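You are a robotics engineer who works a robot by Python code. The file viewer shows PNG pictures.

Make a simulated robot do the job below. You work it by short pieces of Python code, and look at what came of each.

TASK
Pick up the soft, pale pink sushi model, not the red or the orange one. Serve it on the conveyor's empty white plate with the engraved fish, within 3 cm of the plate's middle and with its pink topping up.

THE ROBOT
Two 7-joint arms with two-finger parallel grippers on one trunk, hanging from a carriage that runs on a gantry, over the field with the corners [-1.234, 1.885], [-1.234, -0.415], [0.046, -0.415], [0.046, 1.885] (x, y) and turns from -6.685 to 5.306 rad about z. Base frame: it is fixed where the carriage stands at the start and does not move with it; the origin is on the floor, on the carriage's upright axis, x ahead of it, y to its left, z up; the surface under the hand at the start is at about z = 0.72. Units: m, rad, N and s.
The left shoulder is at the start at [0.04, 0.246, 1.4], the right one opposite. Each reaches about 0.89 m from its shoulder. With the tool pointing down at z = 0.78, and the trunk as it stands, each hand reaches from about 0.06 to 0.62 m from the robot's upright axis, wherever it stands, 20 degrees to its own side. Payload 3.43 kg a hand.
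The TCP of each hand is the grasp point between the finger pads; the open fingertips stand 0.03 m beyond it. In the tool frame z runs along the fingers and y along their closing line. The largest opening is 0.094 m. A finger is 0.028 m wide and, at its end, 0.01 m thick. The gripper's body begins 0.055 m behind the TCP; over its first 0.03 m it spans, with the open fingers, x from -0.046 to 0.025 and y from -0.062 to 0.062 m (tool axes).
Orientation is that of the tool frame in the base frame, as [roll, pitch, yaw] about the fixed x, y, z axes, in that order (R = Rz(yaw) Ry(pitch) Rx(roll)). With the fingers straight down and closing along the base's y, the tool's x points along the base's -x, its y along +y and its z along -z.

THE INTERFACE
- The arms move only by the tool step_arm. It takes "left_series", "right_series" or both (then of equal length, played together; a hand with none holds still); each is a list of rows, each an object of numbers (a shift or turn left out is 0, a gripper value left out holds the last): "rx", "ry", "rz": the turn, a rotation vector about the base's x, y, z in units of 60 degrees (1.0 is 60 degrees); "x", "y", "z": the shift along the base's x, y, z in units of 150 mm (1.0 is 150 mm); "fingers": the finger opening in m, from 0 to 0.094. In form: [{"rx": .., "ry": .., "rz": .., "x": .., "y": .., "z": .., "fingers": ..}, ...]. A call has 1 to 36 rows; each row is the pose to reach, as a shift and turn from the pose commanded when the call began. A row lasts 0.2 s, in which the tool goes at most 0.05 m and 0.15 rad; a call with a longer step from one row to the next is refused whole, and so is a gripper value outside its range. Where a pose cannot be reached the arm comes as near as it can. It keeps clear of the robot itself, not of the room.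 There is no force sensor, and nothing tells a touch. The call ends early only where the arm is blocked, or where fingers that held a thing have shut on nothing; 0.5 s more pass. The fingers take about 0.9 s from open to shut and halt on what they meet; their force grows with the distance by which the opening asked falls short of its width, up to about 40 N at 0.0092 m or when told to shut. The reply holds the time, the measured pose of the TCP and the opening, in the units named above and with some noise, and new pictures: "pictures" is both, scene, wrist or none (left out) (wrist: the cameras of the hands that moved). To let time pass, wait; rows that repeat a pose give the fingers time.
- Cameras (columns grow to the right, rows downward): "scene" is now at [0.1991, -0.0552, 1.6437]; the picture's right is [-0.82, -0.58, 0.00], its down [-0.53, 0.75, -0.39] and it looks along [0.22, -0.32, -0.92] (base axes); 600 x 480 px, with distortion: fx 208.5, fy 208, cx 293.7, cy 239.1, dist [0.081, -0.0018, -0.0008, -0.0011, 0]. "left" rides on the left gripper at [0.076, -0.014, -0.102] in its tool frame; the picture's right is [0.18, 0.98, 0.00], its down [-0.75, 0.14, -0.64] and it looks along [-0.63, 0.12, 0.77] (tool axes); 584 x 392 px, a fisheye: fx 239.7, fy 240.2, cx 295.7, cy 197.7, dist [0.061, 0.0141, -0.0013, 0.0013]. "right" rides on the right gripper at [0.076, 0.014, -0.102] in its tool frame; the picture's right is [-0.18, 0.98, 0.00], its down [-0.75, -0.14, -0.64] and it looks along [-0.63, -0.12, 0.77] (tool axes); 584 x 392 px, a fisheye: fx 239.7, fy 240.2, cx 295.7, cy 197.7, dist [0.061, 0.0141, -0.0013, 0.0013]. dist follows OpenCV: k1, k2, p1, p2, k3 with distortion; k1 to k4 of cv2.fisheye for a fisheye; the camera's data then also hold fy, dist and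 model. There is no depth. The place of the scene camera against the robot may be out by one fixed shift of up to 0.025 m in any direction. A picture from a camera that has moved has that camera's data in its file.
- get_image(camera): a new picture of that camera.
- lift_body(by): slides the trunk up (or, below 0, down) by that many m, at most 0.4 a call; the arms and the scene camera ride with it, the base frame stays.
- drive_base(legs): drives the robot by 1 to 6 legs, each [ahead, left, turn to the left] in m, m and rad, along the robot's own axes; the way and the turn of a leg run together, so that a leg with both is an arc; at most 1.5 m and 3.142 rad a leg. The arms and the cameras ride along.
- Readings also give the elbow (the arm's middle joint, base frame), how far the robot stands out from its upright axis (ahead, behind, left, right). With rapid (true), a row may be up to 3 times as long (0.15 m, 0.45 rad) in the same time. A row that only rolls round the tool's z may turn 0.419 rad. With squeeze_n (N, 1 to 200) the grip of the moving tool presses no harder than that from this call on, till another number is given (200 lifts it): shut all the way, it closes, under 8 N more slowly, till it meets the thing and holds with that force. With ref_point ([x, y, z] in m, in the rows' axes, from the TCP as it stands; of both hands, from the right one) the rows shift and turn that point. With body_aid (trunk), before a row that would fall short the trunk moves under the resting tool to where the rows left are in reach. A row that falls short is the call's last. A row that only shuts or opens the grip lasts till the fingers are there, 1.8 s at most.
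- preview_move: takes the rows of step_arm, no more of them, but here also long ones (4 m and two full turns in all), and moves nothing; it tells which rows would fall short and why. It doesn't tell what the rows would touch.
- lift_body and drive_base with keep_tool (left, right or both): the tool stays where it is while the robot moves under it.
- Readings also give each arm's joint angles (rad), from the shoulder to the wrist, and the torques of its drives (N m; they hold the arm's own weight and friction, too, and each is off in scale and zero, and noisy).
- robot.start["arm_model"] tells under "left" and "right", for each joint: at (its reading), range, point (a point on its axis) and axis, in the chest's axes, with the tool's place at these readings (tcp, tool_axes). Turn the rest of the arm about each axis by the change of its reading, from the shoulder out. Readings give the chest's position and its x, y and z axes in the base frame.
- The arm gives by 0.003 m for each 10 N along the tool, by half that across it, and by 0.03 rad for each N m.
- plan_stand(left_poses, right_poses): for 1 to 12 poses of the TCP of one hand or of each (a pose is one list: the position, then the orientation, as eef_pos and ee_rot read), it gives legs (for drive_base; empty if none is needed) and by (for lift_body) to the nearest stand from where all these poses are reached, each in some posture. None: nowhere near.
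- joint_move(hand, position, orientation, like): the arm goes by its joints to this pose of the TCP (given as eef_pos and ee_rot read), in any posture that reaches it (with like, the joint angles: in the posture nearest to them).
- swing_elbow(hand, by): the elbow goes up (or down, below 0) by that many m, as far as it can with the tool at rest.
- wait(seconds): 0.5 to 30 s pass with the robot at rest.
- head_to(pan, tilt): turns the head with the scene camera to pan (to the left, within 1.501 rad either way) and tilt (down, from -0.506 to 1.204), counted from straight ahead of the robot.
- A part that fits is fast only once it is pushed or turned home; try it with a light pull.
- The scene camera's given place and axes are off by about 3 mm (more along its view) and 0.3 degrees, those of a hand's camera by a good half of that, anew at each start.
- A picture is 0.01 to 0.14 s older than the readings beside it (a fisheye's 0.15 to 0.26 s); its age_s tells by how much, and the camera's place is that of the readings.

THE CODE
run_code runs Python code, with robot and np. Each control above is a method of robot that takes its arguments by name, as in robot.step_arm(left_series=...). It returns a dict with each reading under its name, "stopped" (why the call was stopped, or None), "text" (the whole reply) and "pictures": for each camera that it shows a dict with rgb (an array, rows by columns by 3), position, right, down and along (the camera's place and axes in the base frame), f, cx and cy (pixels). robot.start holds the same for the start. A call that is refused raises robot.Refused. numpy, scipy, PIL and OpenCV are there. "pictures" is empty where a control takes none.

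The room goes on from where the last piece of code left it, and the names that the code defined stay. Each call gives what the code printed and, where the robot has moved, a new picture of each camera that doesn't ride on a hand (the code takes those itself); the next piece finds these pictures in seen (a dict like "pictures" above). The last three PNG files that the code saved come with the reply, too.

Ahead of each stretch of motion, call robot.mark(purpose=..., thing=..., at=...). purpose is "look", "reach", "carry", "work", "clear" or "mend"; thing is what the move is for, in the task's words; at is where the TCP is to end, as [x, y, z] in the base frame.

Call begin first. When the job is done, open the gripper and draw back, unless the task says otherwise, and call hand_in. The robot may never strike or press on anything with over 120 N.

Request:
begin()

```text
The code runs in /workdir/runs/start0.
time: 0.0
left_eef_pos: [0.4627, 0.0079, 1.0231]
left_ee_rot: [-3.14, 0.0, 3.142]
left_width: 0.0937
left_joint angles: [0.304, -0.164, -0.49, 1.655, 0.009, -1.998, 0.508]
left_joint torques: [15.59, -7.06, -0.41, 8.28, 0.06, 0.09, -0.02]
left_elbow: [0.1645, 0.177, 1.0899]
right_eef_pos: [0.4153, -0.494, 0.9977]
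right_ee_rot: [-3.141, -0.001, 3.141]
right_width: 0.094
right_joint angles: [0.642, 1.215, -0.785, 1.576, -1.459, -0.283, 1.794]
right_joint torques: [16.53, 11.8, 9.21, 0.67, 0.02, 0.05, -0.05]
right_elbow: [0.14, -0.5571, 1.3024]
trunk travel left (down, up): [-0.553, 0.228]
robot x, y, heading: [0.0, -0.0011, -0.0]
stands out: [0.516, 0.094, 0.312, 0.627]
chest position: [-0.0009, 0.0003, 1.3998]
chest axes: [[1.0, 0.0, 0.0], [0.0, 1.0, 0.0], [0.0, 0.0, 1.0]]
head pan, tilt: [-0.955, 1.173]
at 0 s; pictures: scene
```

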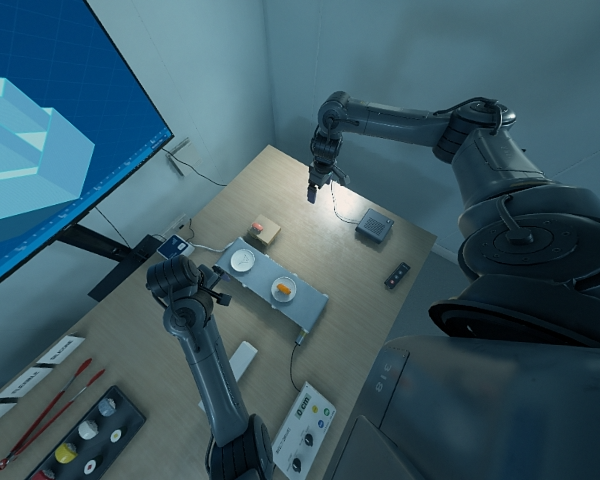

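```python
from PIL import Image
import cv2
print(robot.start.keys())
print(robot.start['arm_model'])
def save(p,name,scale=2,crop=None):
    a=p['rgb']
    if crop: a=a[crop[1]:crop[3],crop[0]:crop[2]]
    im=Image.fromarray(np.asarray(a,dtype=np.uint8)); im=im.resize((int(im.width*scale),int(im.height*scale)),Image.BICUBIC); im.save(name)
P={}
for c in ['scene','left','right']:
    r=robot.get_image(camera=c); P[c]=r['pictures'][c]
    print(r['text'])
    print({k:v for k,v in P[c].items() if k!='rgb'})
save(P['scene'],'s.png',5,(170,180,370,360))
save(P['left'],'l.png');save(P['right'],'r.png')
```

```text
dict_keys(['stopped', 'text', 'time', 'left_eef_pos', 'left_ee_rot', 'left_width', 'left_joint angles', 'left_joint torques', 'left_elbow', 'right_eef_pos', 'right_ee_rot', 'right_width', 'right_joint angles', 'right_joint torques', 'right_elbow', 'trunk travel left (down, up)', 'robot x, y, heading', 'stands out', 'chest position', 'chest axes', 'head pan, tilt', 'pictures', 'arm_model'])
{'left': {'at': [0.30439, -0.16441, -0.48991, 1.65457, 0.00785, -1.9991, 0.50737], 'range': [[-1.15192, 2.96706], [-0.40143, 2.56563], [-2.56563, 2.56563], [0.03491, 2.51327], [-1.46608, 1.46608], [-2.00713, 2.00713], [-3.00197, 3.00197]], 'point': [[0.04, 0.1732, 0.0], [0.04, 0.2462, 0.0], [0.0701, 0.2295, -0.0956], [0.1658, 0.1762, -0.3083], [0.4011, 0.0429, -0.2191], [0.4632, 0.0083, -0.1867], [0.4632, 0.0083, -0.2417]], 'axis': [[0.0, -1.0, 0.0], [0.954, 0.0, 0.2997], [-0.2957, 0.1636, 0.9412], [-0.4922, -0.8705, -0.0033], [-0.3631, 0.2019, 0.9096], [-0.4859, -0.874, 0.0], [-0.0001, 0.0, 1.0]], 'slides': [False, False, False, False, False, False, False], 'tcp': [0.4632, 0.0083, -0.3767], 'tool_axes': [[-1.0, 0.0001, -0.0001], [0.0001, 1.0, 0.0], [0.0001, 0.0, -1.0]]}, 'right':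 {'at': [0.64263, 1.21562, -0.7861, 1.57603, -1.45997, -0.28327, 1.7949], 'range': [[-1.15192, 2.96706], [-0.40143, 2.56563], [-2.56563, 2.56563], [0.03491, 2.51327], [-1.46608, 1.46608], [-2.00713, 2.00713], [-3.00197, 3.00197]], 'point': [[0.04, -0.1732, 0.0], [0.04, -0.2462, 0.0], [0.0612, -0.3415, -0.0283], [0.1407, -0.5561, -0.0977], [0.4197, -0.5144, -0.1364], [0.4149, -0.4931, -0.2115], [0.4149, -0.4931, -0.2665]], 'axis': [[0.0, -1.0, 0.0], [-0.8005, 0.0, -0.5993], [0.2084, -0.9376, -0.2784], [0.1694, -0.2457, 0.9544], [0.2135, -0.9363, -0.279], [0.975, 0.2223, 0.0001], [0.0002, -0.0005, -1.0]], 'slides': [False, False, False, False, False, False, False], 'tcp': [0.4149, -0.4932, -0.4015], 'tool_axes': [[-1.0, 0.0, -0.0002], [0.0, 1.0, -0.0005], [0.0002, -0.0005, -1.0]]}}
taken
{'position': array([ 0.1991, -0.0552,  1.6437]), 'right': array([-0.8157, -0.5785,  0.    ]), 'down': array([-0.5331,  0.7517, -0.3883]), 'along': array([ 0.2246, -0.3167, -0.9215]), 'f': 208.5, 'cx': 293.7, 'cy': 239.1, 'fy': 208.0, 'dist': array([ 0.081 , -0.0018, -0.0008, -0.0011,  0.    ]), 'model': 'radial', 'age_s': 0.099}
taken
{'position': array([ 0.3879, -0.0066,  1.1258]), 'right': array([-1.839e-01,  9.829e-01, -9.000e-04]), 'down': array([0.7533, 0.1415, 0.6423]), 'along': array([ 0.6314,  0.1174, -0.7665]), 'f': 239.7, 'cx': 295.7, 'cy': 197.7, 'fy': 240.2, 'dist': array([ 0.061 ,  0.0141, -0.0013,  0.0013]), 'model': 'fisheye', 'age_s': 0.206}
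taken
{'position': array([ 0.3394, -0.4789,  1.1006]), 'right': array([ 1.846e-01,  9.828e-01, -8.000e-04]), 'down': array([ 0.7532, -0.1409,  0.6425]), 'along': array([ 0.6314, -0.1192, -0.7663]), 'f': 239.7, 'cx': 295.7, 'cy': 197.7, 'fy': 240.2, 'dist': array([ 0.061 ,  0.0141, -0.0013,  0.0013]), 'model': 'fisheye', 'age_s': 0.216}
at 0 s; pictures: s.png, l.png, r.png
```

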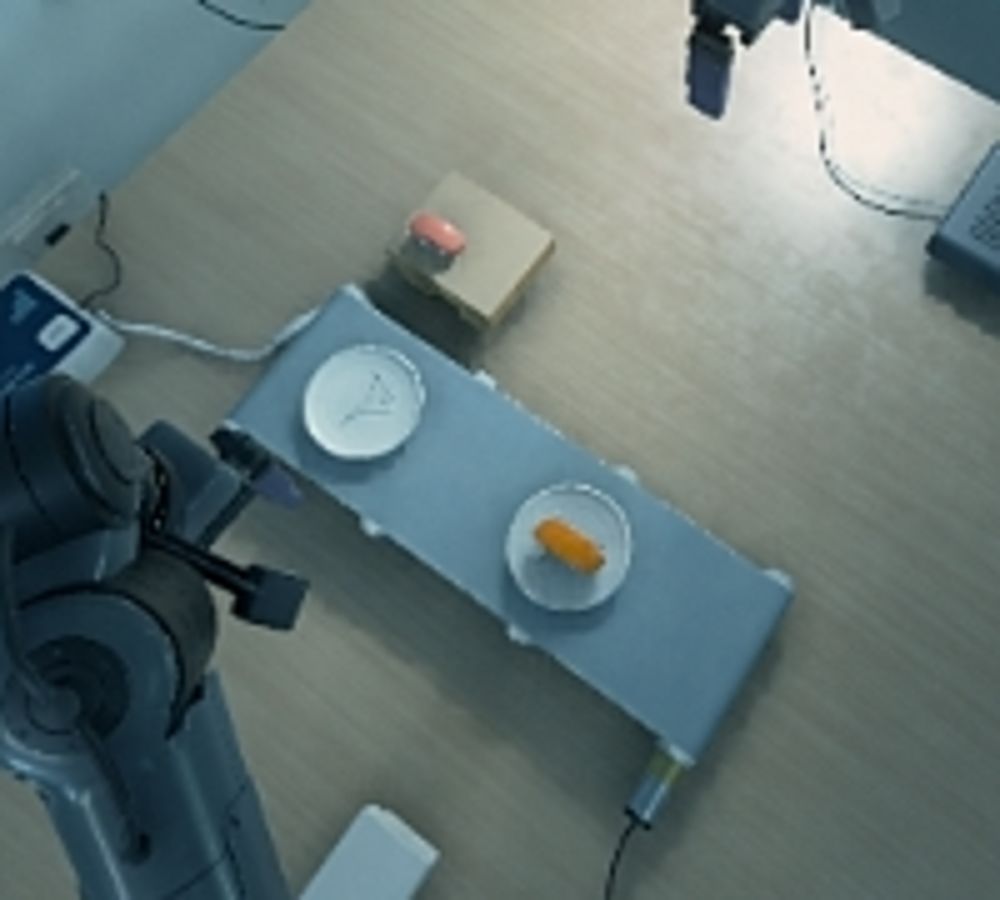

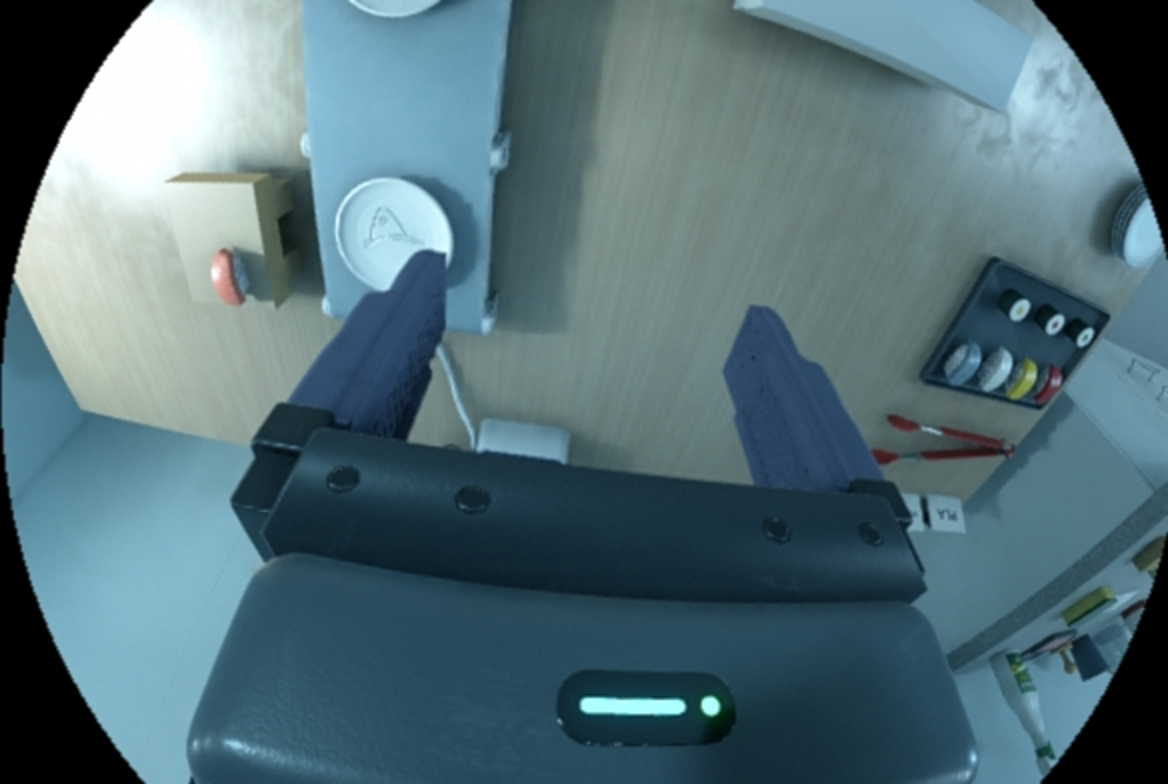

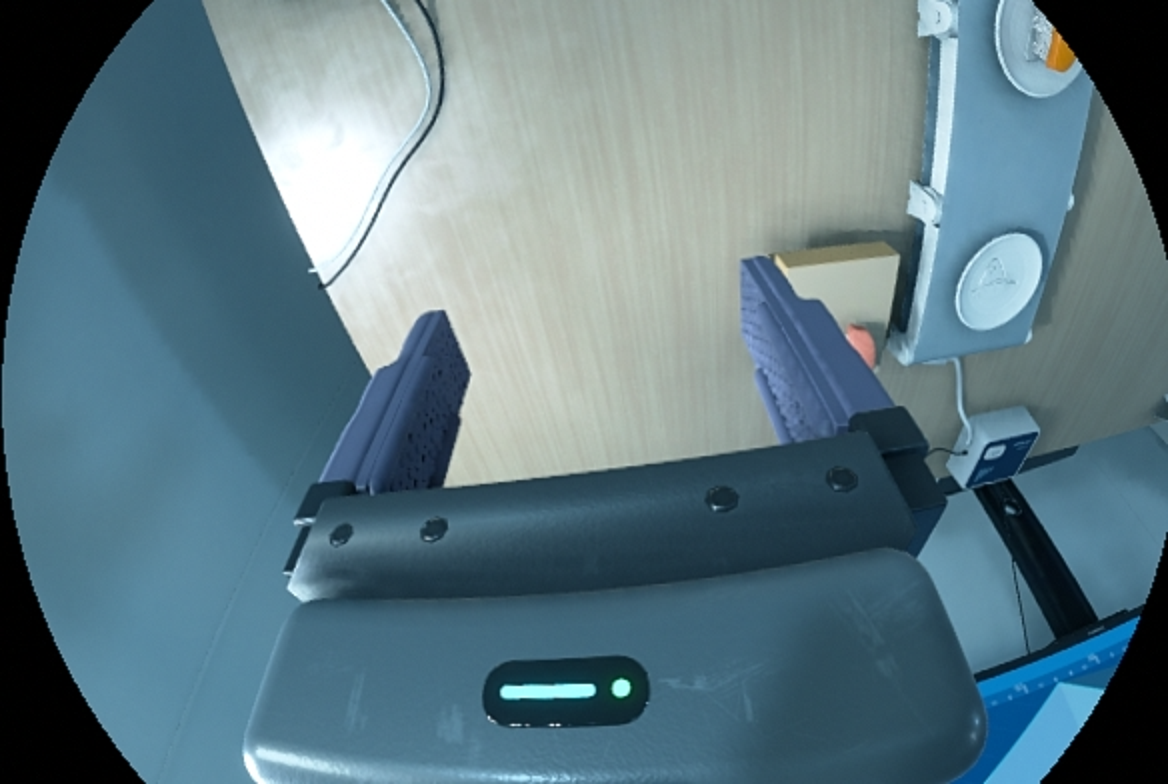

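```python
def ray(p,u,v):
    K=np.array([[p['f'],0,p['cx']],[0,p['fy'],p['cy']],[0,0,1.]])
    pt=np.array([[[u,v]]],float)
    if p['model']=='fisheye':
        xd=(u-p['cx'])/p['f']; yd=(v-p['cy'])/p['fy']; td=np.hypot(xd,yd); k=p['dist']; t=td
        for i in range(30):
            f=t*(1+k[0]*t**2+k[1]*t**4+k[2]*t**6+k[3]*t**8)-td
            t-=f/(1+3*k[0]*t**2+5*k[1]*t**4+7*k[2]*t**6+9*k[3]*t**8)
        c=np.array([np.sin(t)*xd/td,np.sin(t)*yd/td,np.cos(t)])
    else:
        n=cv2.undistortPointsIter(pt,K,np.array(p['dist']),None,None,(3,100,1e-9))[0,0]
        c=np.array([n[0],n[1],1]);c/=np.linalg.norm(c)
    d=c[0]*np.array(p['right'])+c[1]*np.array(p['down'])+c[2]*np.array(p['along'])
    return np.array(p['position']),d/np.linalg.norm(d)
def proj(p,X):
    X=np.atleast_2d(X)-p['position']; R=np.array([p['right'],p['down'],p['along']]); c=X@R.T
    if p['model']=='fisheye':
        r=np.hypot(c[:,0],c[:,1]); t=np.arctan2(r,c[:,2]);k=p['dist']; td=t*(1+k[0]*t**2+k[1]*t**4+k[2]*t**6+k[3]*t**8)
        return np.c_[p['cx']+p['f']*td*c[:,0]/r,p['cy']+p['fy']*td*c[:,1]/r]
    K=np.array([[p['f'],0,p['cx']],[0,p['fy'],p['cy']],[0,0,1.]])
    return cv2.projectPoints(c,np.zeros(3),np.zeros(3),K,np.array(p['dist']))[0][:,0]
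def onz(p,u,v,z):
    o,d=ray(p,u,v); return o+d*(z-o[2])/d[2]
def tri(obs):
    A=np.zeros((3,3));b=np.zeros(3);rs=[ray(*o) for o in obs]
    for o,d in rs:
        M=np.eye(3)-np.outer(d,d);A+=M;b+=M@o
    X=np.linalg.solve(A,b)
    return X,[round(float(np.linalg.norm(np.cross(X-o,d))),4) for o,d in rs]
np.set_printoptions(precision=4,suppress=True)
S,L,Rr=P['scene'],P['left'],P['right']
print('plate',tri([(S,170+364/5-.5,180+402/5-.5),(L,394/2,235/2),(Rr,999/2,281/2)]))
print('sushi',tri([(S,170+437/5-.5,180+233/5-.5),(L,226/2,277/2)]))
save(L,'l.png',7,(70,70,250,190));save(Rr,'r.png',7,(370,100,550,210));save(S,'s.png',12,(220,205,295,280))
```

```text
plate (array([ 0.5431, -0.143 ,  0.7695]), [0.0066, 0.0043, 0.0035])
sushi (array([ 0.5905, -0.3064,  0.7802]), [0.005, 0.005])
at 0 s; pictures: l.png, r.png, s.png
```

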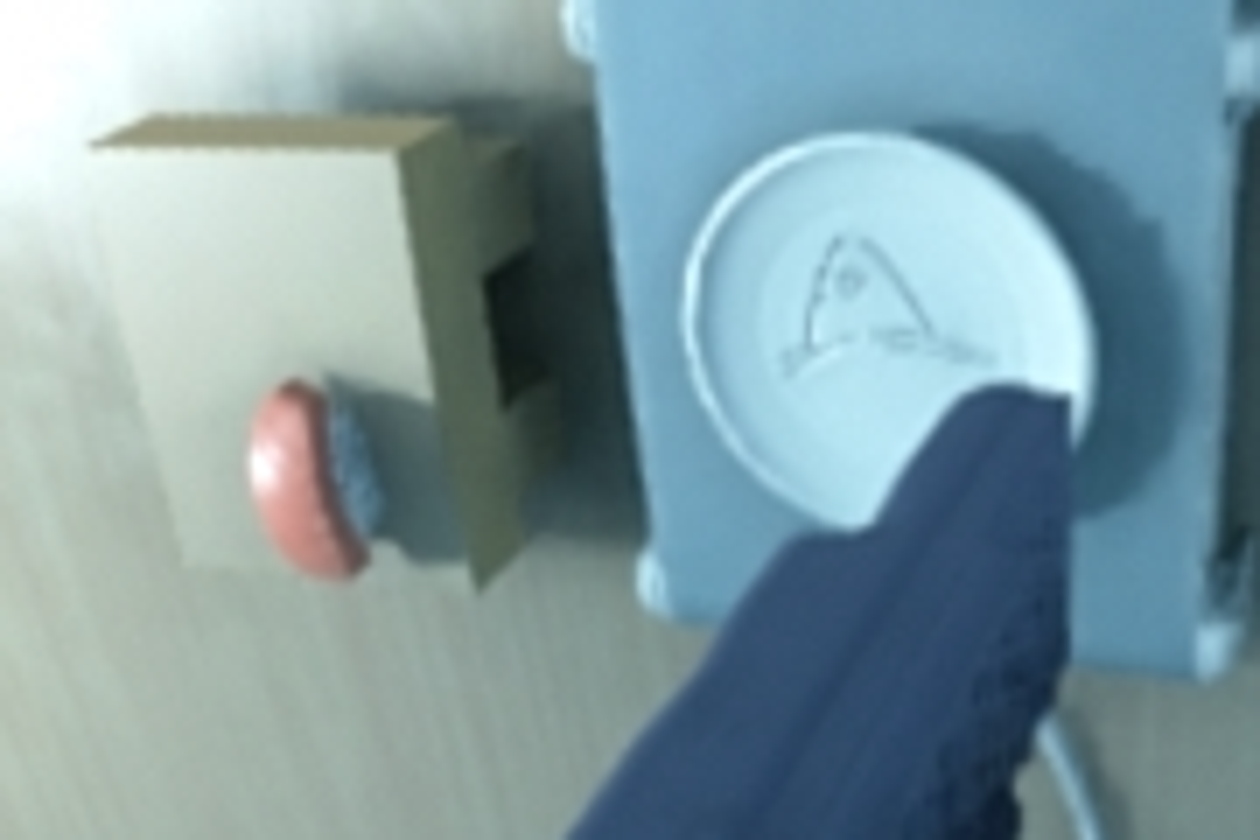

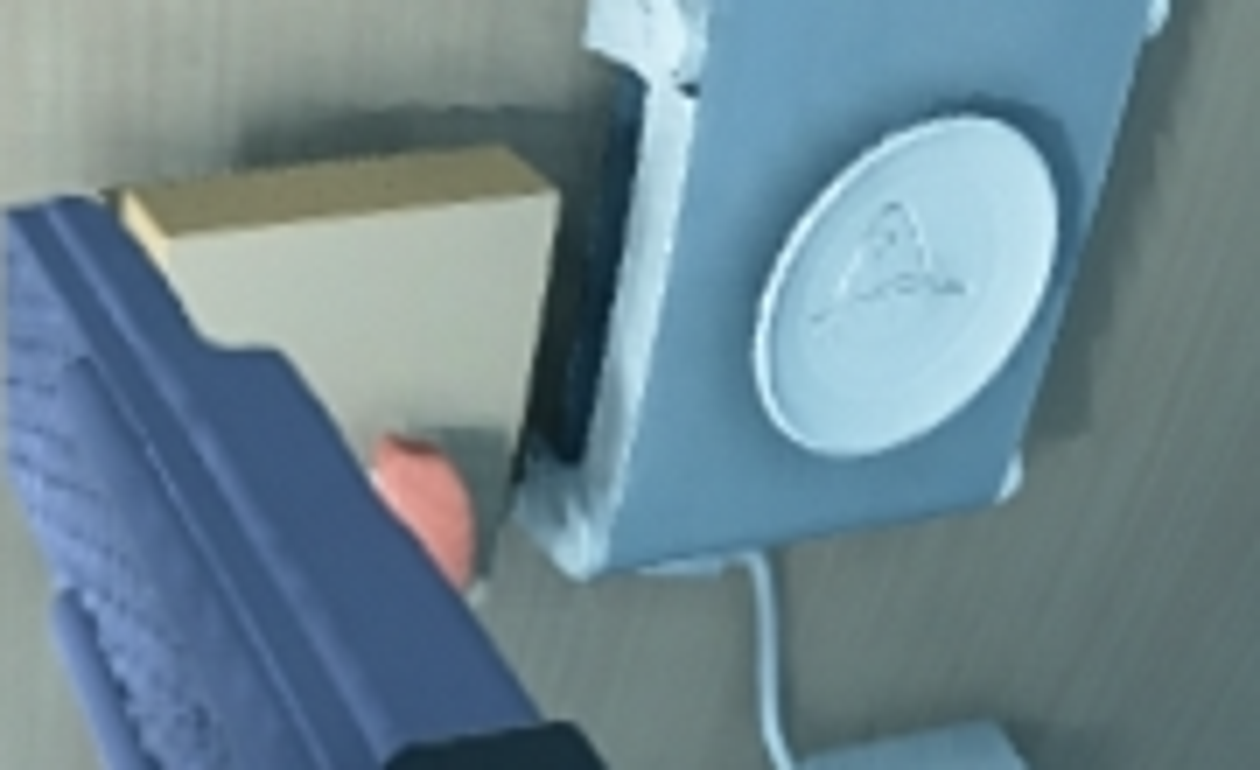

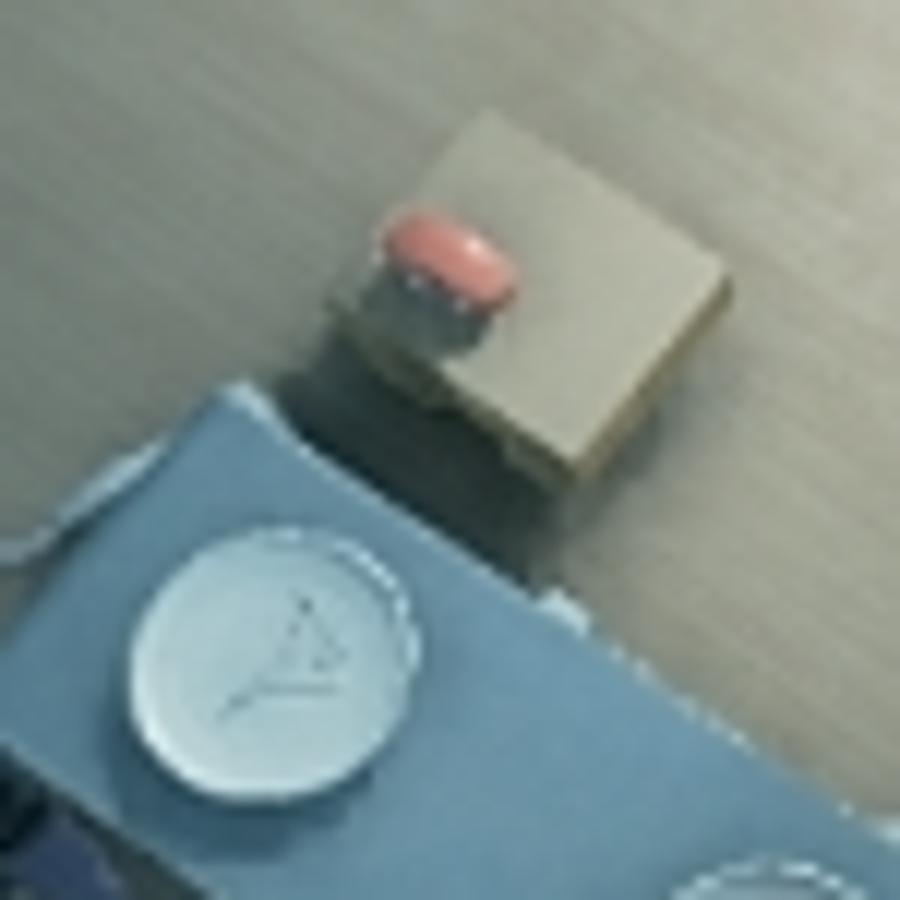

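```python
cl=lambda x,y:(L,70+(x+.5)/7-.5,70+(y+.5)/7-.5)
cr=lambda x,y:(Rr,370+(x+.5)/7-.5,100+(y+.5)/7-.5)
cs=lambda x,y:(S,220+(x+.5)/12-.5,205+(y+.5)/12-.5)
for n,a,b,c in [('c--',(90,146),(172,238),(728,270)),('c-+',(398,152),(558,192),(567,462)),('c++',(477,592),(480,603),(330,300)),('c-+low',(452,118),(503,145),(577,482)),('nose',(850,234),(893,203),(345,660)),('eye',(850,281),(887,238),(320,660)),('sushi near end',(298,381),(405,440),(510,296))]:
    X,e=tri([cl(*a),cr(*b)]); print(n,X,e,'scene',onz(*cs(*c),X[2]))
rimL=[(686,320),(720,215),(790,152),(870,130),(960,158),(1040,228),(1090,330),(720,425),(790,497),(850,526)]
rimR=[(755,355),(790,245),(860,160),(960,115),(1030,145),(1058,225),(1025,335),(940,425),(850,456),(785,432)]
rimS=[(128,680),(170,570),(280,525),(380,570),(422,660),(380,755),(270,802),(165,765)]
def circ(pts):
    p=np.array(pts)[:,:2];A=np.c_[2*p,np.ones(len(p))];s=np.linalg.lstsq(A,(p**2).sum(1),rcond=None)[0];r=np.sqrt(s[2]+s[0]**2+s[1]**2);return s[:2],round(r,4),round(np.std(np.linalg.norm(p-s[:2],axis=1)),4)
for z in [.76,.77,.775,.78,.79]:
    print(z,circ([onz(*cl(*p),z) for p in rimL]),circ([onz(*cr(*p),z) for p in rimR]),circ([onz(*cs(*p),z) for p in rimS]))
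for z in [.78,.79,.8]:
    print(z,onz(*cl(298,381),z),onz(*cl(345,580),z),onz(*cs(510,296),z),onz(*cs(390,228),z))
save(L,'l.png',8,(440,110,584,240))
```

```text
c-- [ 0.5086 -0.3583  0.7758] [0.0008, 0.0008] scene [ 0.4967 -0.3669  0.7758]
c-+ [ 0.5079 -0.2624  0.7754] [0.0004, 0.0004] scene [ 0.4979 -0.2683  0.7754]
c++ [ 0.6278 -0.2618  0.7749] [0.0003, 0.0003] scene [ 0.6131 -0.2689  0.7749]
c-+low [ 0.5071 -0.2633  0.7502] [0.0004, 0.0004] scene [ 0.4983 -0.2702  0.7502]
nose [ 0.5238 -0.1508  0.7654] [0.0006, 0.0006] scene [ 0.5187 -0.163   0.7654]
eye [ 0.5341 -0.1505  0.7664] [0.0001, 0.0001] scene [ 0.5257 -0.1577  0.7664]
sushi near end [ 0.5654 -0.2984  0.7834] [0.0004, 0.0004] scene [ 0.5548 -0.3074  0.7834]
0.76 (array([ 0.5528, -0.1448]), np.float64(0.0516), np.float64(0.0007)) (array([ 0.556 , -0.1292]), np.float64(0.0519), np.float64(0.0004)) (array([ 0.5414, -0.1485]), np.float64(0.0529), np.float64(0.0014))
0.77 (array([ 0.5483, -0.1411]), np.float64(0.0502), np.float64(0.0006)) (array([ 0.5497, -0.1395]), np.float64(0.0504), np.float64(0.0004)) (array([ 0.5375, -0.1474]), np.float64(0.0523), np.float64(0.0014))
0.775 (array([ 0.546 , -0.1392]), np.float64(0.0495), np.float64(0.0006)) (array([ 0.5465, -0.1446]), np.float64(0.0496), np.float64(0.0004)) (array([ 0.5356, -0.1469]), np.float64(0.052), np.float64(0.0014))
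0.78 (array([ 0.5438, -0.1373]), np.float64(0.0488), np.float64(0.0006)) (array([ 0.5433, -0.1497]), np.float64(0.0489), np.float64(0.0004)) (array([ 0.5337, -0.1464]), np.float64(0.0517), np.float64(0.0013))
0.79 (array([ 0.5393, -0.1335]), np.float64(0.0474), np.float64(0.0006)) (array([ 0.5369, -0.16  ]), np.float64(0.0473), np.float64(0.0004)) (array([ 0.5298, -0.1453]), np.float64(0.0511), np.float64(0.0013))
0.78 [ 0.5667 -0.3011  0.78  ] [ 0.6252 -0.301   0.78  ] [ 0.5562 -0.3084  0.78  ] [ 0.6118 -0.3045  0.78  ]
0.79 [ 0.5616 -0.2926  0.79  ] [ 0.6183 -0.2924  0.79  ] [ 0.5521 -0.3055  0.79  ] [ 0.6071 -0.3016  0.79  ]
0.8 [ 0.5564 -0.2841  0.8   ] [ 0.6115 -0.2839  0.8   ] [ 0.548  -0.3025  0.8   ] [ 0.6023 -0.2987  0.8   ]
at 0 s; pictures: l.png
```

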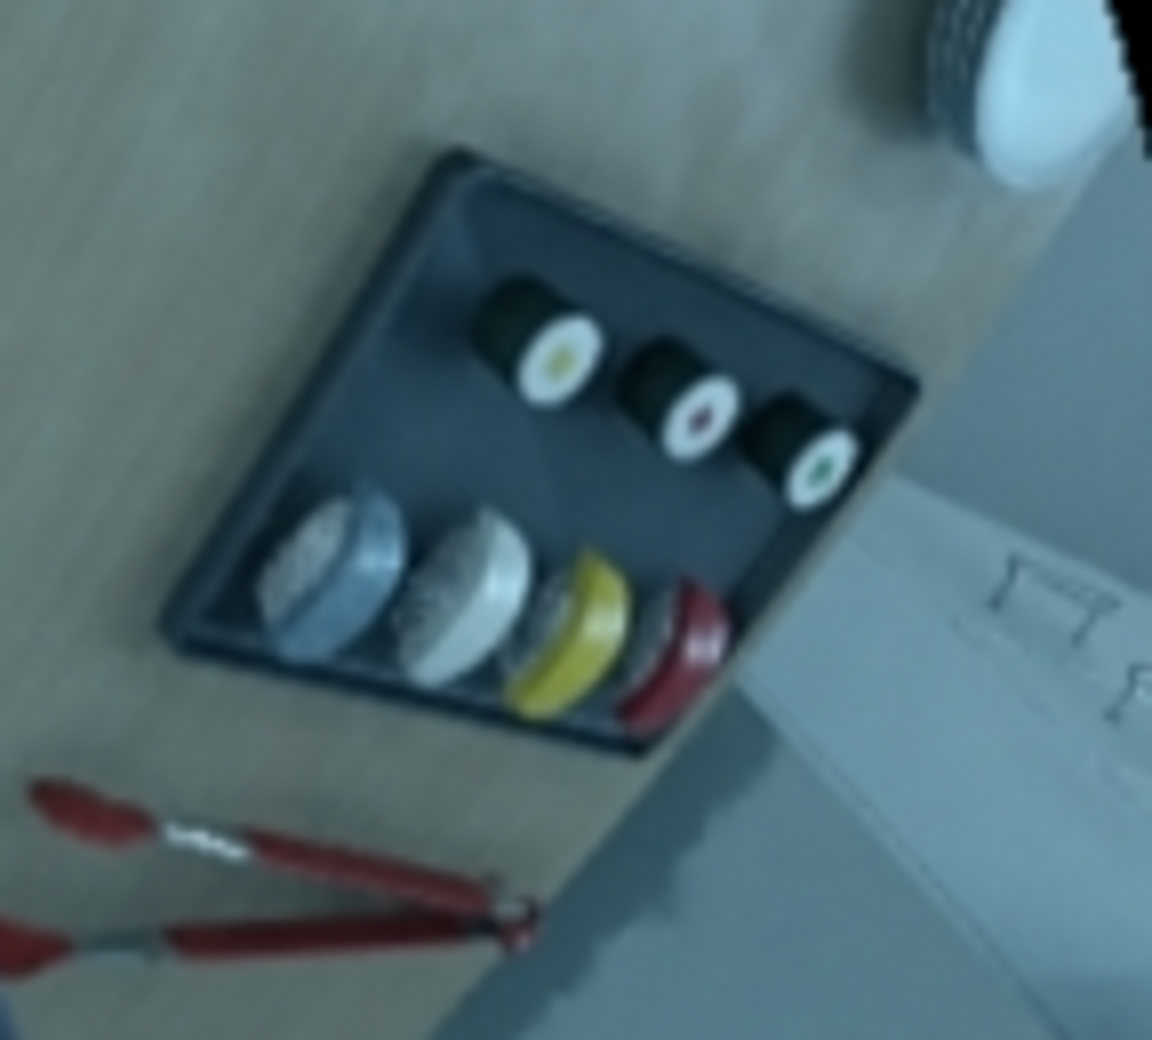

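```python
from scipy.spatial.transform import Rotation as Rot
p0=np.array(robot.start['right_eef_pos'])
def row(d,rv=(0,0,0),f=None):
    r=dict(x=d[0]/.15,y=d[1]/.15,z=d[2]/.15,rx=rv[0]/(np.pi/3),ry=rv[1]/(np.pi/3),rz=rv[2]/(np.pi/3))
    r={k:float(v) for k,v in r.items()}
    if f is not None:r['fingers']=float(f)
    return r
W=[(0.589,-0.295,0.88),(0.589,-0.295,0.808),(0.589,-0.295,0.86),(0.548,-0.14,0.85),(0.548,-0.14,0.8)]
print(robot.preview_move(right_series=[row(np.array(w)-p0,(0,0,.05)) for w in W])['text'])
print(robot.plan_stand(right_poses=[list(w)+[-3.141,0,3.141+.05] for w in W])['text'])
```

```text
every row is in reach
legs: [[0.0425, 0.0, 0.0]]
by: -0.2
at 0 s; pictures: scene
```

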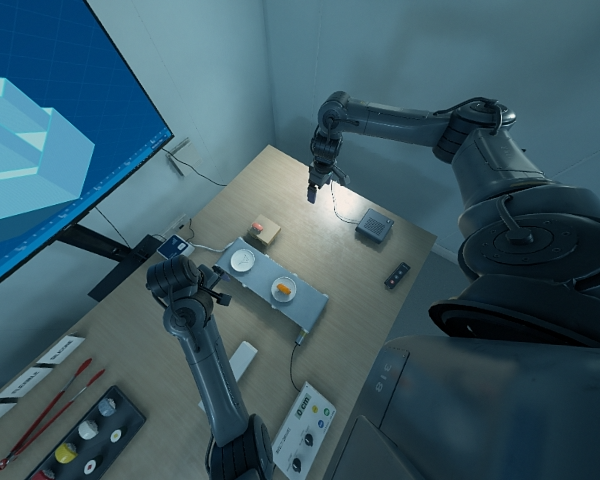

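```python
def ease(n): 
    t=np.arange(1,n+1)/n; return t*t*(3-2*t)
cmd=p0.copy(); yaw=0.
tgt=np.array([0.589,-0.295,0.875])
rows=[row((tgt-cmd)*s,(0,0,.04*s),0.094-0.028*s) for s in ease(11)]
pv=robot.preview_move(right_series=rows);print(pv['text'])
if 'every row' in pv['text']:
    robot.mark(purpose='reach',thing='pale pink sushi model',at=[0.589,-0.295,0.809])
    r=robot.step_arm(right_series=rows);print(r['text']);cmd=tgt;yaw=.04
    R2=robot.get_image(camera='right')['pictures']['right'];L2=robot.get_image(camera='left')['pictures']['left']
    save(R2,'r.png',2);save(R2,'r2.png',6,(210,80,390,230));save(L2,'l.png',5,(0,60,250,220))
```

```text
every row is in reach
time: 2.7
left_eef_pos: [0.4628, 0.0078, 1.0231]
left_ee_rot: [-3.14, 0.0, 3.142]
left_width: 0.0937
left_joint angles: [0.304, -0.164, -0.49, 1.655, 0.007, -1.998, 0.508]
left_joint torques: [15.04, -7.63, 0.02, 8.3, 0.05, 0.07, -0.09]
left_elbow: [0.1645, 0.177, 1.0899]
right_eef_pos: [0.5876, -0.2936, 0.8745]
right_ee_rot: [-3.138, 0.002, -3.101]
right_width: 0.0655
right_joint angles: [1.077, 0.38, -1.374, 0.609, -1.189, -0.258, 1.663]
right_joint torques: [28.81, 1.9, 5.27, 0.55, 0.03, -0.08, -0.01]
right_elbow: [0.3311, -0.3447, 1.2526]
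right joints allow a turn about the tool's z of: [5.585, -5.411]
trunk travel left (down, up): [-0.553, 0.228]
robot x, y, heading: [0.0, -0.0011, -0.0]
stands out: [0.635, 0.094, 0.312, 0.411]
chest position: [-0.0009, 0.0002, 1.3999]
chest axes: [[1.0, 0.0, 0.0], [0.0, 1.0, -0.0001], [0.0, 0.0001, 1.0]]
head pan, tilt: [-0.955, 1.173]
at 3 s; pictures: scene, r.png, r2.png, l.png
```

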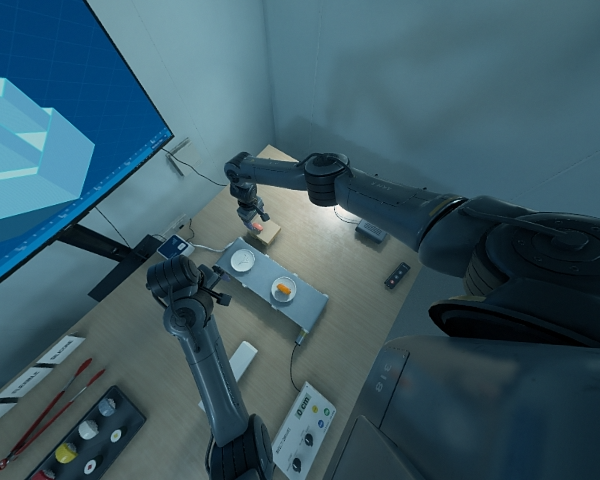

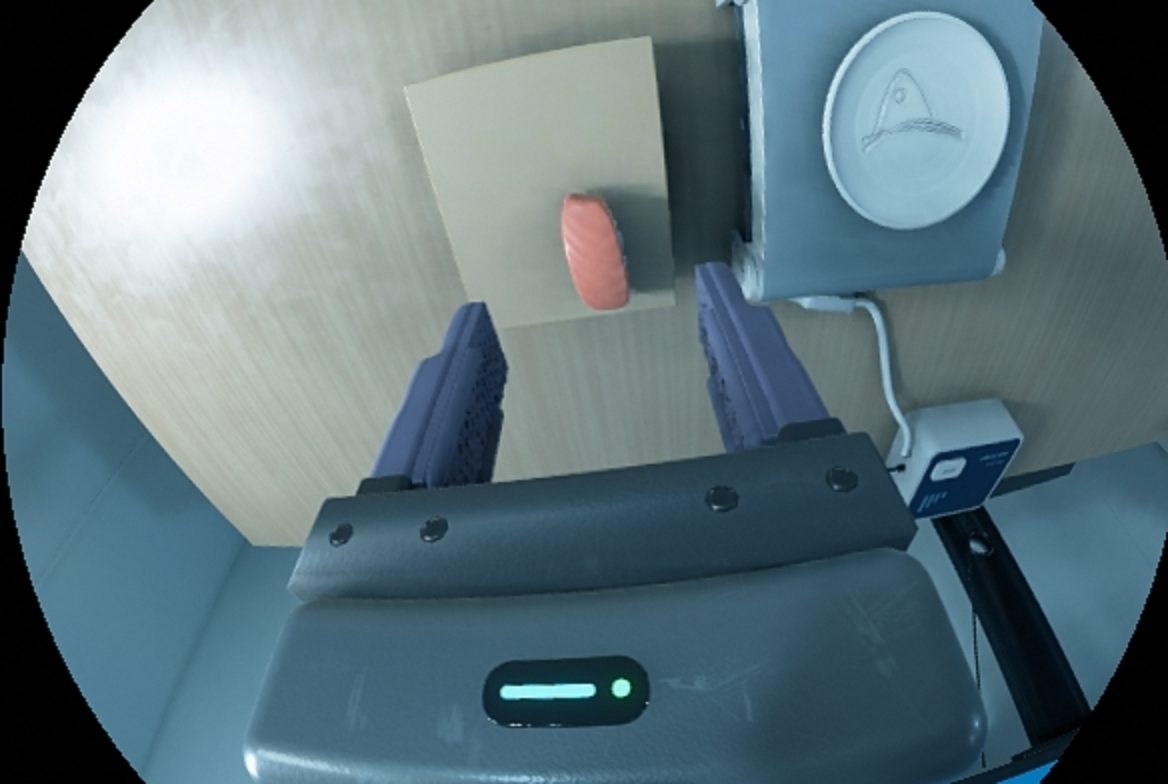

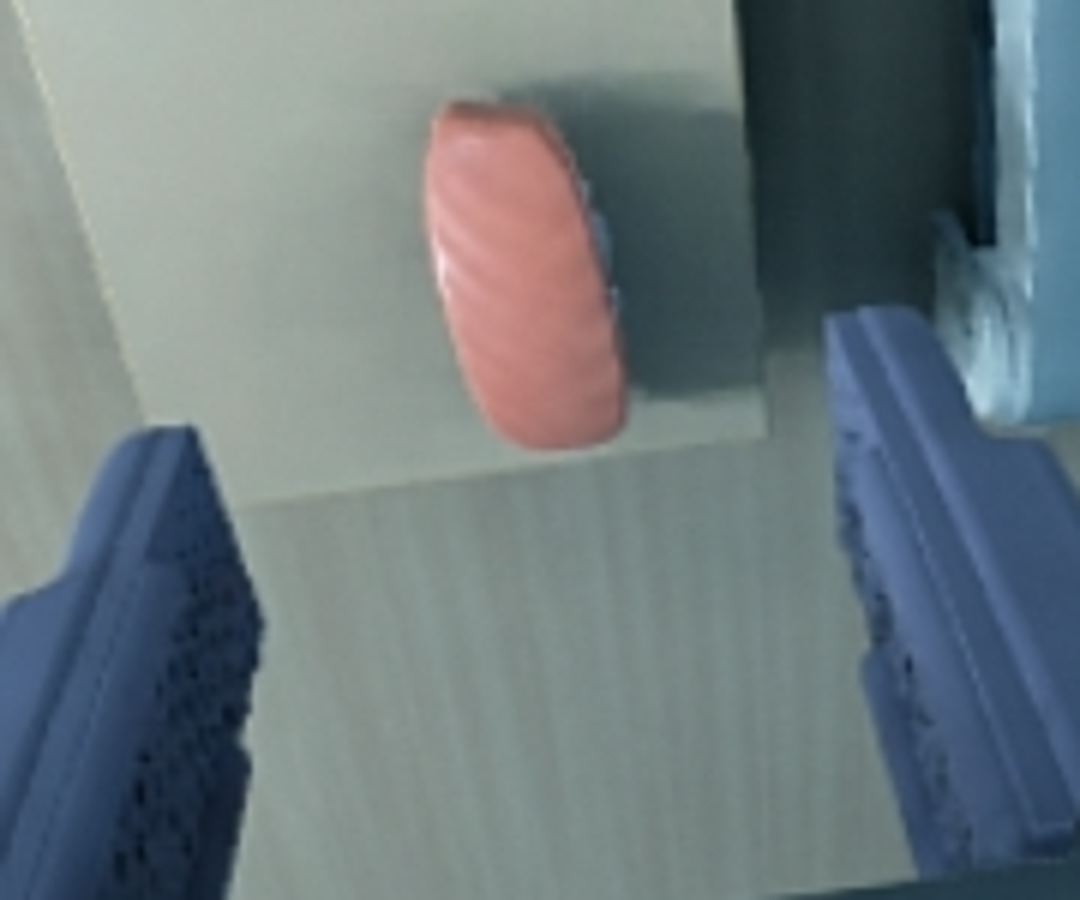

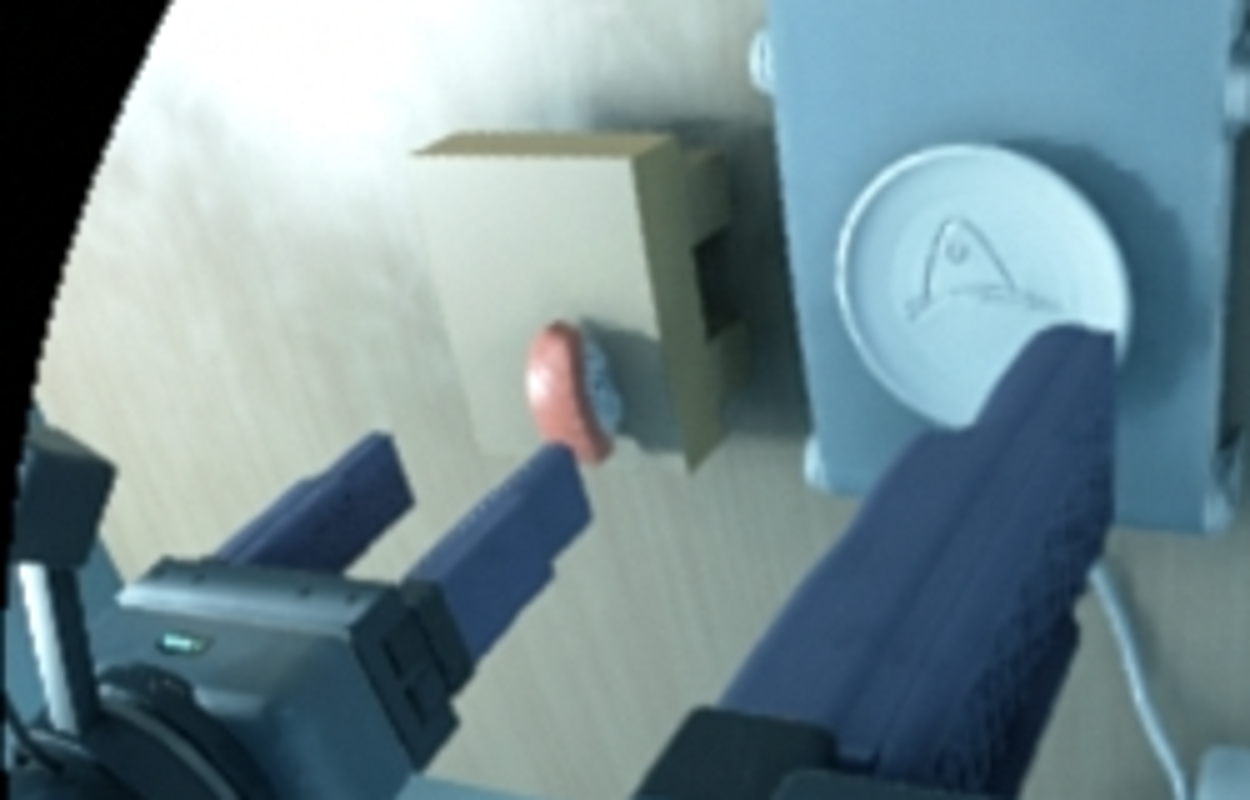

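```python
c2=lambda x,y:(R2,210+(x+.5)/6-.5,80+(y+.5)/6-.5)
f2=lambda x,y:(R2,(x+.5)/2-.5,(y+.5)/2-.5)
print(tri([f2(404,88),cl(90,146),cr(172,238)]),tri([f2(651,37),cl(398,152),cr(558,192)]),tri([c2(768,435),cl(477,592)]))
print('eye',tri([f2(900,96),cl(850,281),cr(887,238)]))
print('near',tri([c2(490,108),cl(298,381),cr(405,440)]),'far',tri([c2(565,447),cl(335,578)]))
a=R2['rgb'].astype(int);m=((a[...,0]-a[...,1])>25).astype(np.uint8);m[:,:260]=0;m[:,330:]=0
cn=max(cv2.findContours(m,cv2.RETR_EXTERNAL,cv2.CHAIN_APPROX_NONE)[0],key=len)[:,0]
for z in [.785,.79,.795]:
    q=np.array([onz(R2,u,v,z)[:2] for u,v in cn]);c=q.mean(0);w,V=np.linalg.eigh(np.cov(q.T));ax=V[:,1]*np.sign(V[0,1])
    print(z,c,np.arctan2(ax[1],ax[0]),np.ptp((q-c)@V,axis=0),q.min(0),q.max(0))
# top height from left view
for n,pt in [('far top edge',(248,465)),('near topping lower edge',(330,470)),('rice base',(381,490))]:
    for z in [.775,.78,.79,.8]: print(n,onz(*cl(*pt),z))
print(circ([onz(*f2(*p),.771) for p in [(823,130),(850,52),(925,11),(985,40),(1010,110),(975,195),(900,229),(845,200)]]))
print('tips',onz(*c2(193,427),.8445),onz(*c2(826,316),.8445))
```

```text
(array([ 0.5096, -0.3587,  0.7752]), [0.0016, 0.0016, 0.0006]) (array([ 0.5086, -0.2614,  0.7751]), [0.0018, 0.0015, 0.0006]) (array([ 0.6267, -0.2595,  0.7783]), [0.0013, 0.0013])
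eye (array([ 0.5351, -0.15  ,  0.7664]), [0.0019, 0.0011, 0.001])
near (array([ 0.5666, -0.297 ,  0.7832]), [0.0027, 0.002, 0.0011]) far (array([ 0.6153, -0.2911,  0.7956]), [0.0009, 0.0009])
0.785 [ 0.5939 -0.2945] 0.10500275830545955 [0.023  0.0553] [ 0.5673 -0.3061] [ 0.622  -0.2823]
0.79 [ 0.5918 -0.2942] 0.10500275830545956 [0.0225 0.0539] [ 0.5658 -0.3055] [ 0.6192 -0.2823]
0.795 [ 0.5897 -0.2939] 0.10500275830545976 [0.0219 0.0525] [ 0.5644 -0.3049] [ 0.6163 -0.2823]
far top edge [ 0.5954 -0.3292  0.775 ]
far top edge [ 0.5925 -0.3246  0.78  ]
far top edge [ 0.5866 -0.3154  0.79  ]
far top edge [ 0.5807 -0.3062  0.8   ]
near topping lower edge [ 0.5946 -0.3013  0.775 ]
near topping lower edge [ 0.5916 -0.2971  0.78  ]
near topping lower edge [ 0.5857 -0.2887  0.79  ]
near topping lower edge [ 0.5798 -0.2803  0.8   ]
rice base [ 0.5991 -0.2858  0.775 ]
rice base [ 0.5961 -0.2818  0.78  ]
rice base [ 0.59   -0.2738  0.79  ]
rice base [ 0.584  -0.2659  0.8   ]
(array([ 0.5498, -0.1378]), np.float64(0.0506), np.float64(0.0003))
tips [ 0.5798 -0.3279  0.8445] [ 0.5765 -0.2601  0.8445]
at 3 s; pictures: none, as the robot has not moved
```

```python
tgt=np.array([0.592,-0.2948,0.8093])
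rows=[row((tgt-cmd)*s,(0,0,.05*s),0.066-0.016*s) for s in ease(6)]
rows+= [row(tgt-cmd,(0,0,.05),0.0)]
pv=robot.preview_move(right_series=rows);print(pv['text'])
if 'every row' in pv['text']:
    robot.mark(purpose='reach',thing='pale pink sushi model',at=tgt.tolist())
    r=robot.step_arm(right_series=rows,squeeze_n=6);print(r['text']);cmd=tgt;yaw=.09
    R3=robot.get_image(camera='right')['pictures']['right'];L3=robot.get_image(camera='left')['pictures']['left']
    save(R3,'r.png',2);save(R3,'r2.png',6,(210,100,390,250));save(L3,'l.png',5,(0,60,250,220))
```

```text
every row is in reach
time: 6.8
left_eef_pos: [0.4628, 0.0079, 1.0231]
left_ee_rot: [-3.14, 0.0, 3.142]
left_width: 0.0937
left_joint angles: [0.304, -0.164, -0.49, 1.653, 0.009, -1.998, 0.506]
left_joint torques: [15.34, -7.14, -0.51, 8.1, 0.03, 0.08, 0.0]
left_elbow: [0.1645, 0.177, 1.0899]
right_eef_pos: [0.5922, -0.2927, 0.8105]
right_ee_rot: [-3.141, 0.002, -3.054]
right_width: 0.0211
right_joint angles: [1.084, 0.096, -2.368, 0.237, -0.764, 0.564, 2.08]
right_joint torques: [29.46, 0.43, 1.2, -5.25, 0.04, 0.07, -0.03]
right_elbow: [0.3303, -0.2564, 1.222]
right joints allow a turn about the tool's z of: [0.873, -5.236]
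trunk travel left (down, up): [-0.553, 0.228]
robot x, y, heading: [0.0, -0.0011, -0.0]
stands out: [0.645, 0.094, 0.312, 0.348]
chest position: [-0.0009, 0.0003, 1.4003]
chest axes: [[1.0, 0.0, 0.0], [0.0, 1.0, 0.0], [0.0, 0.0, 1.0]]
head pan, tilt: [-0.955, 1.173]
at 7 s; pictures: scene, r.png, r2.png, l.png
```

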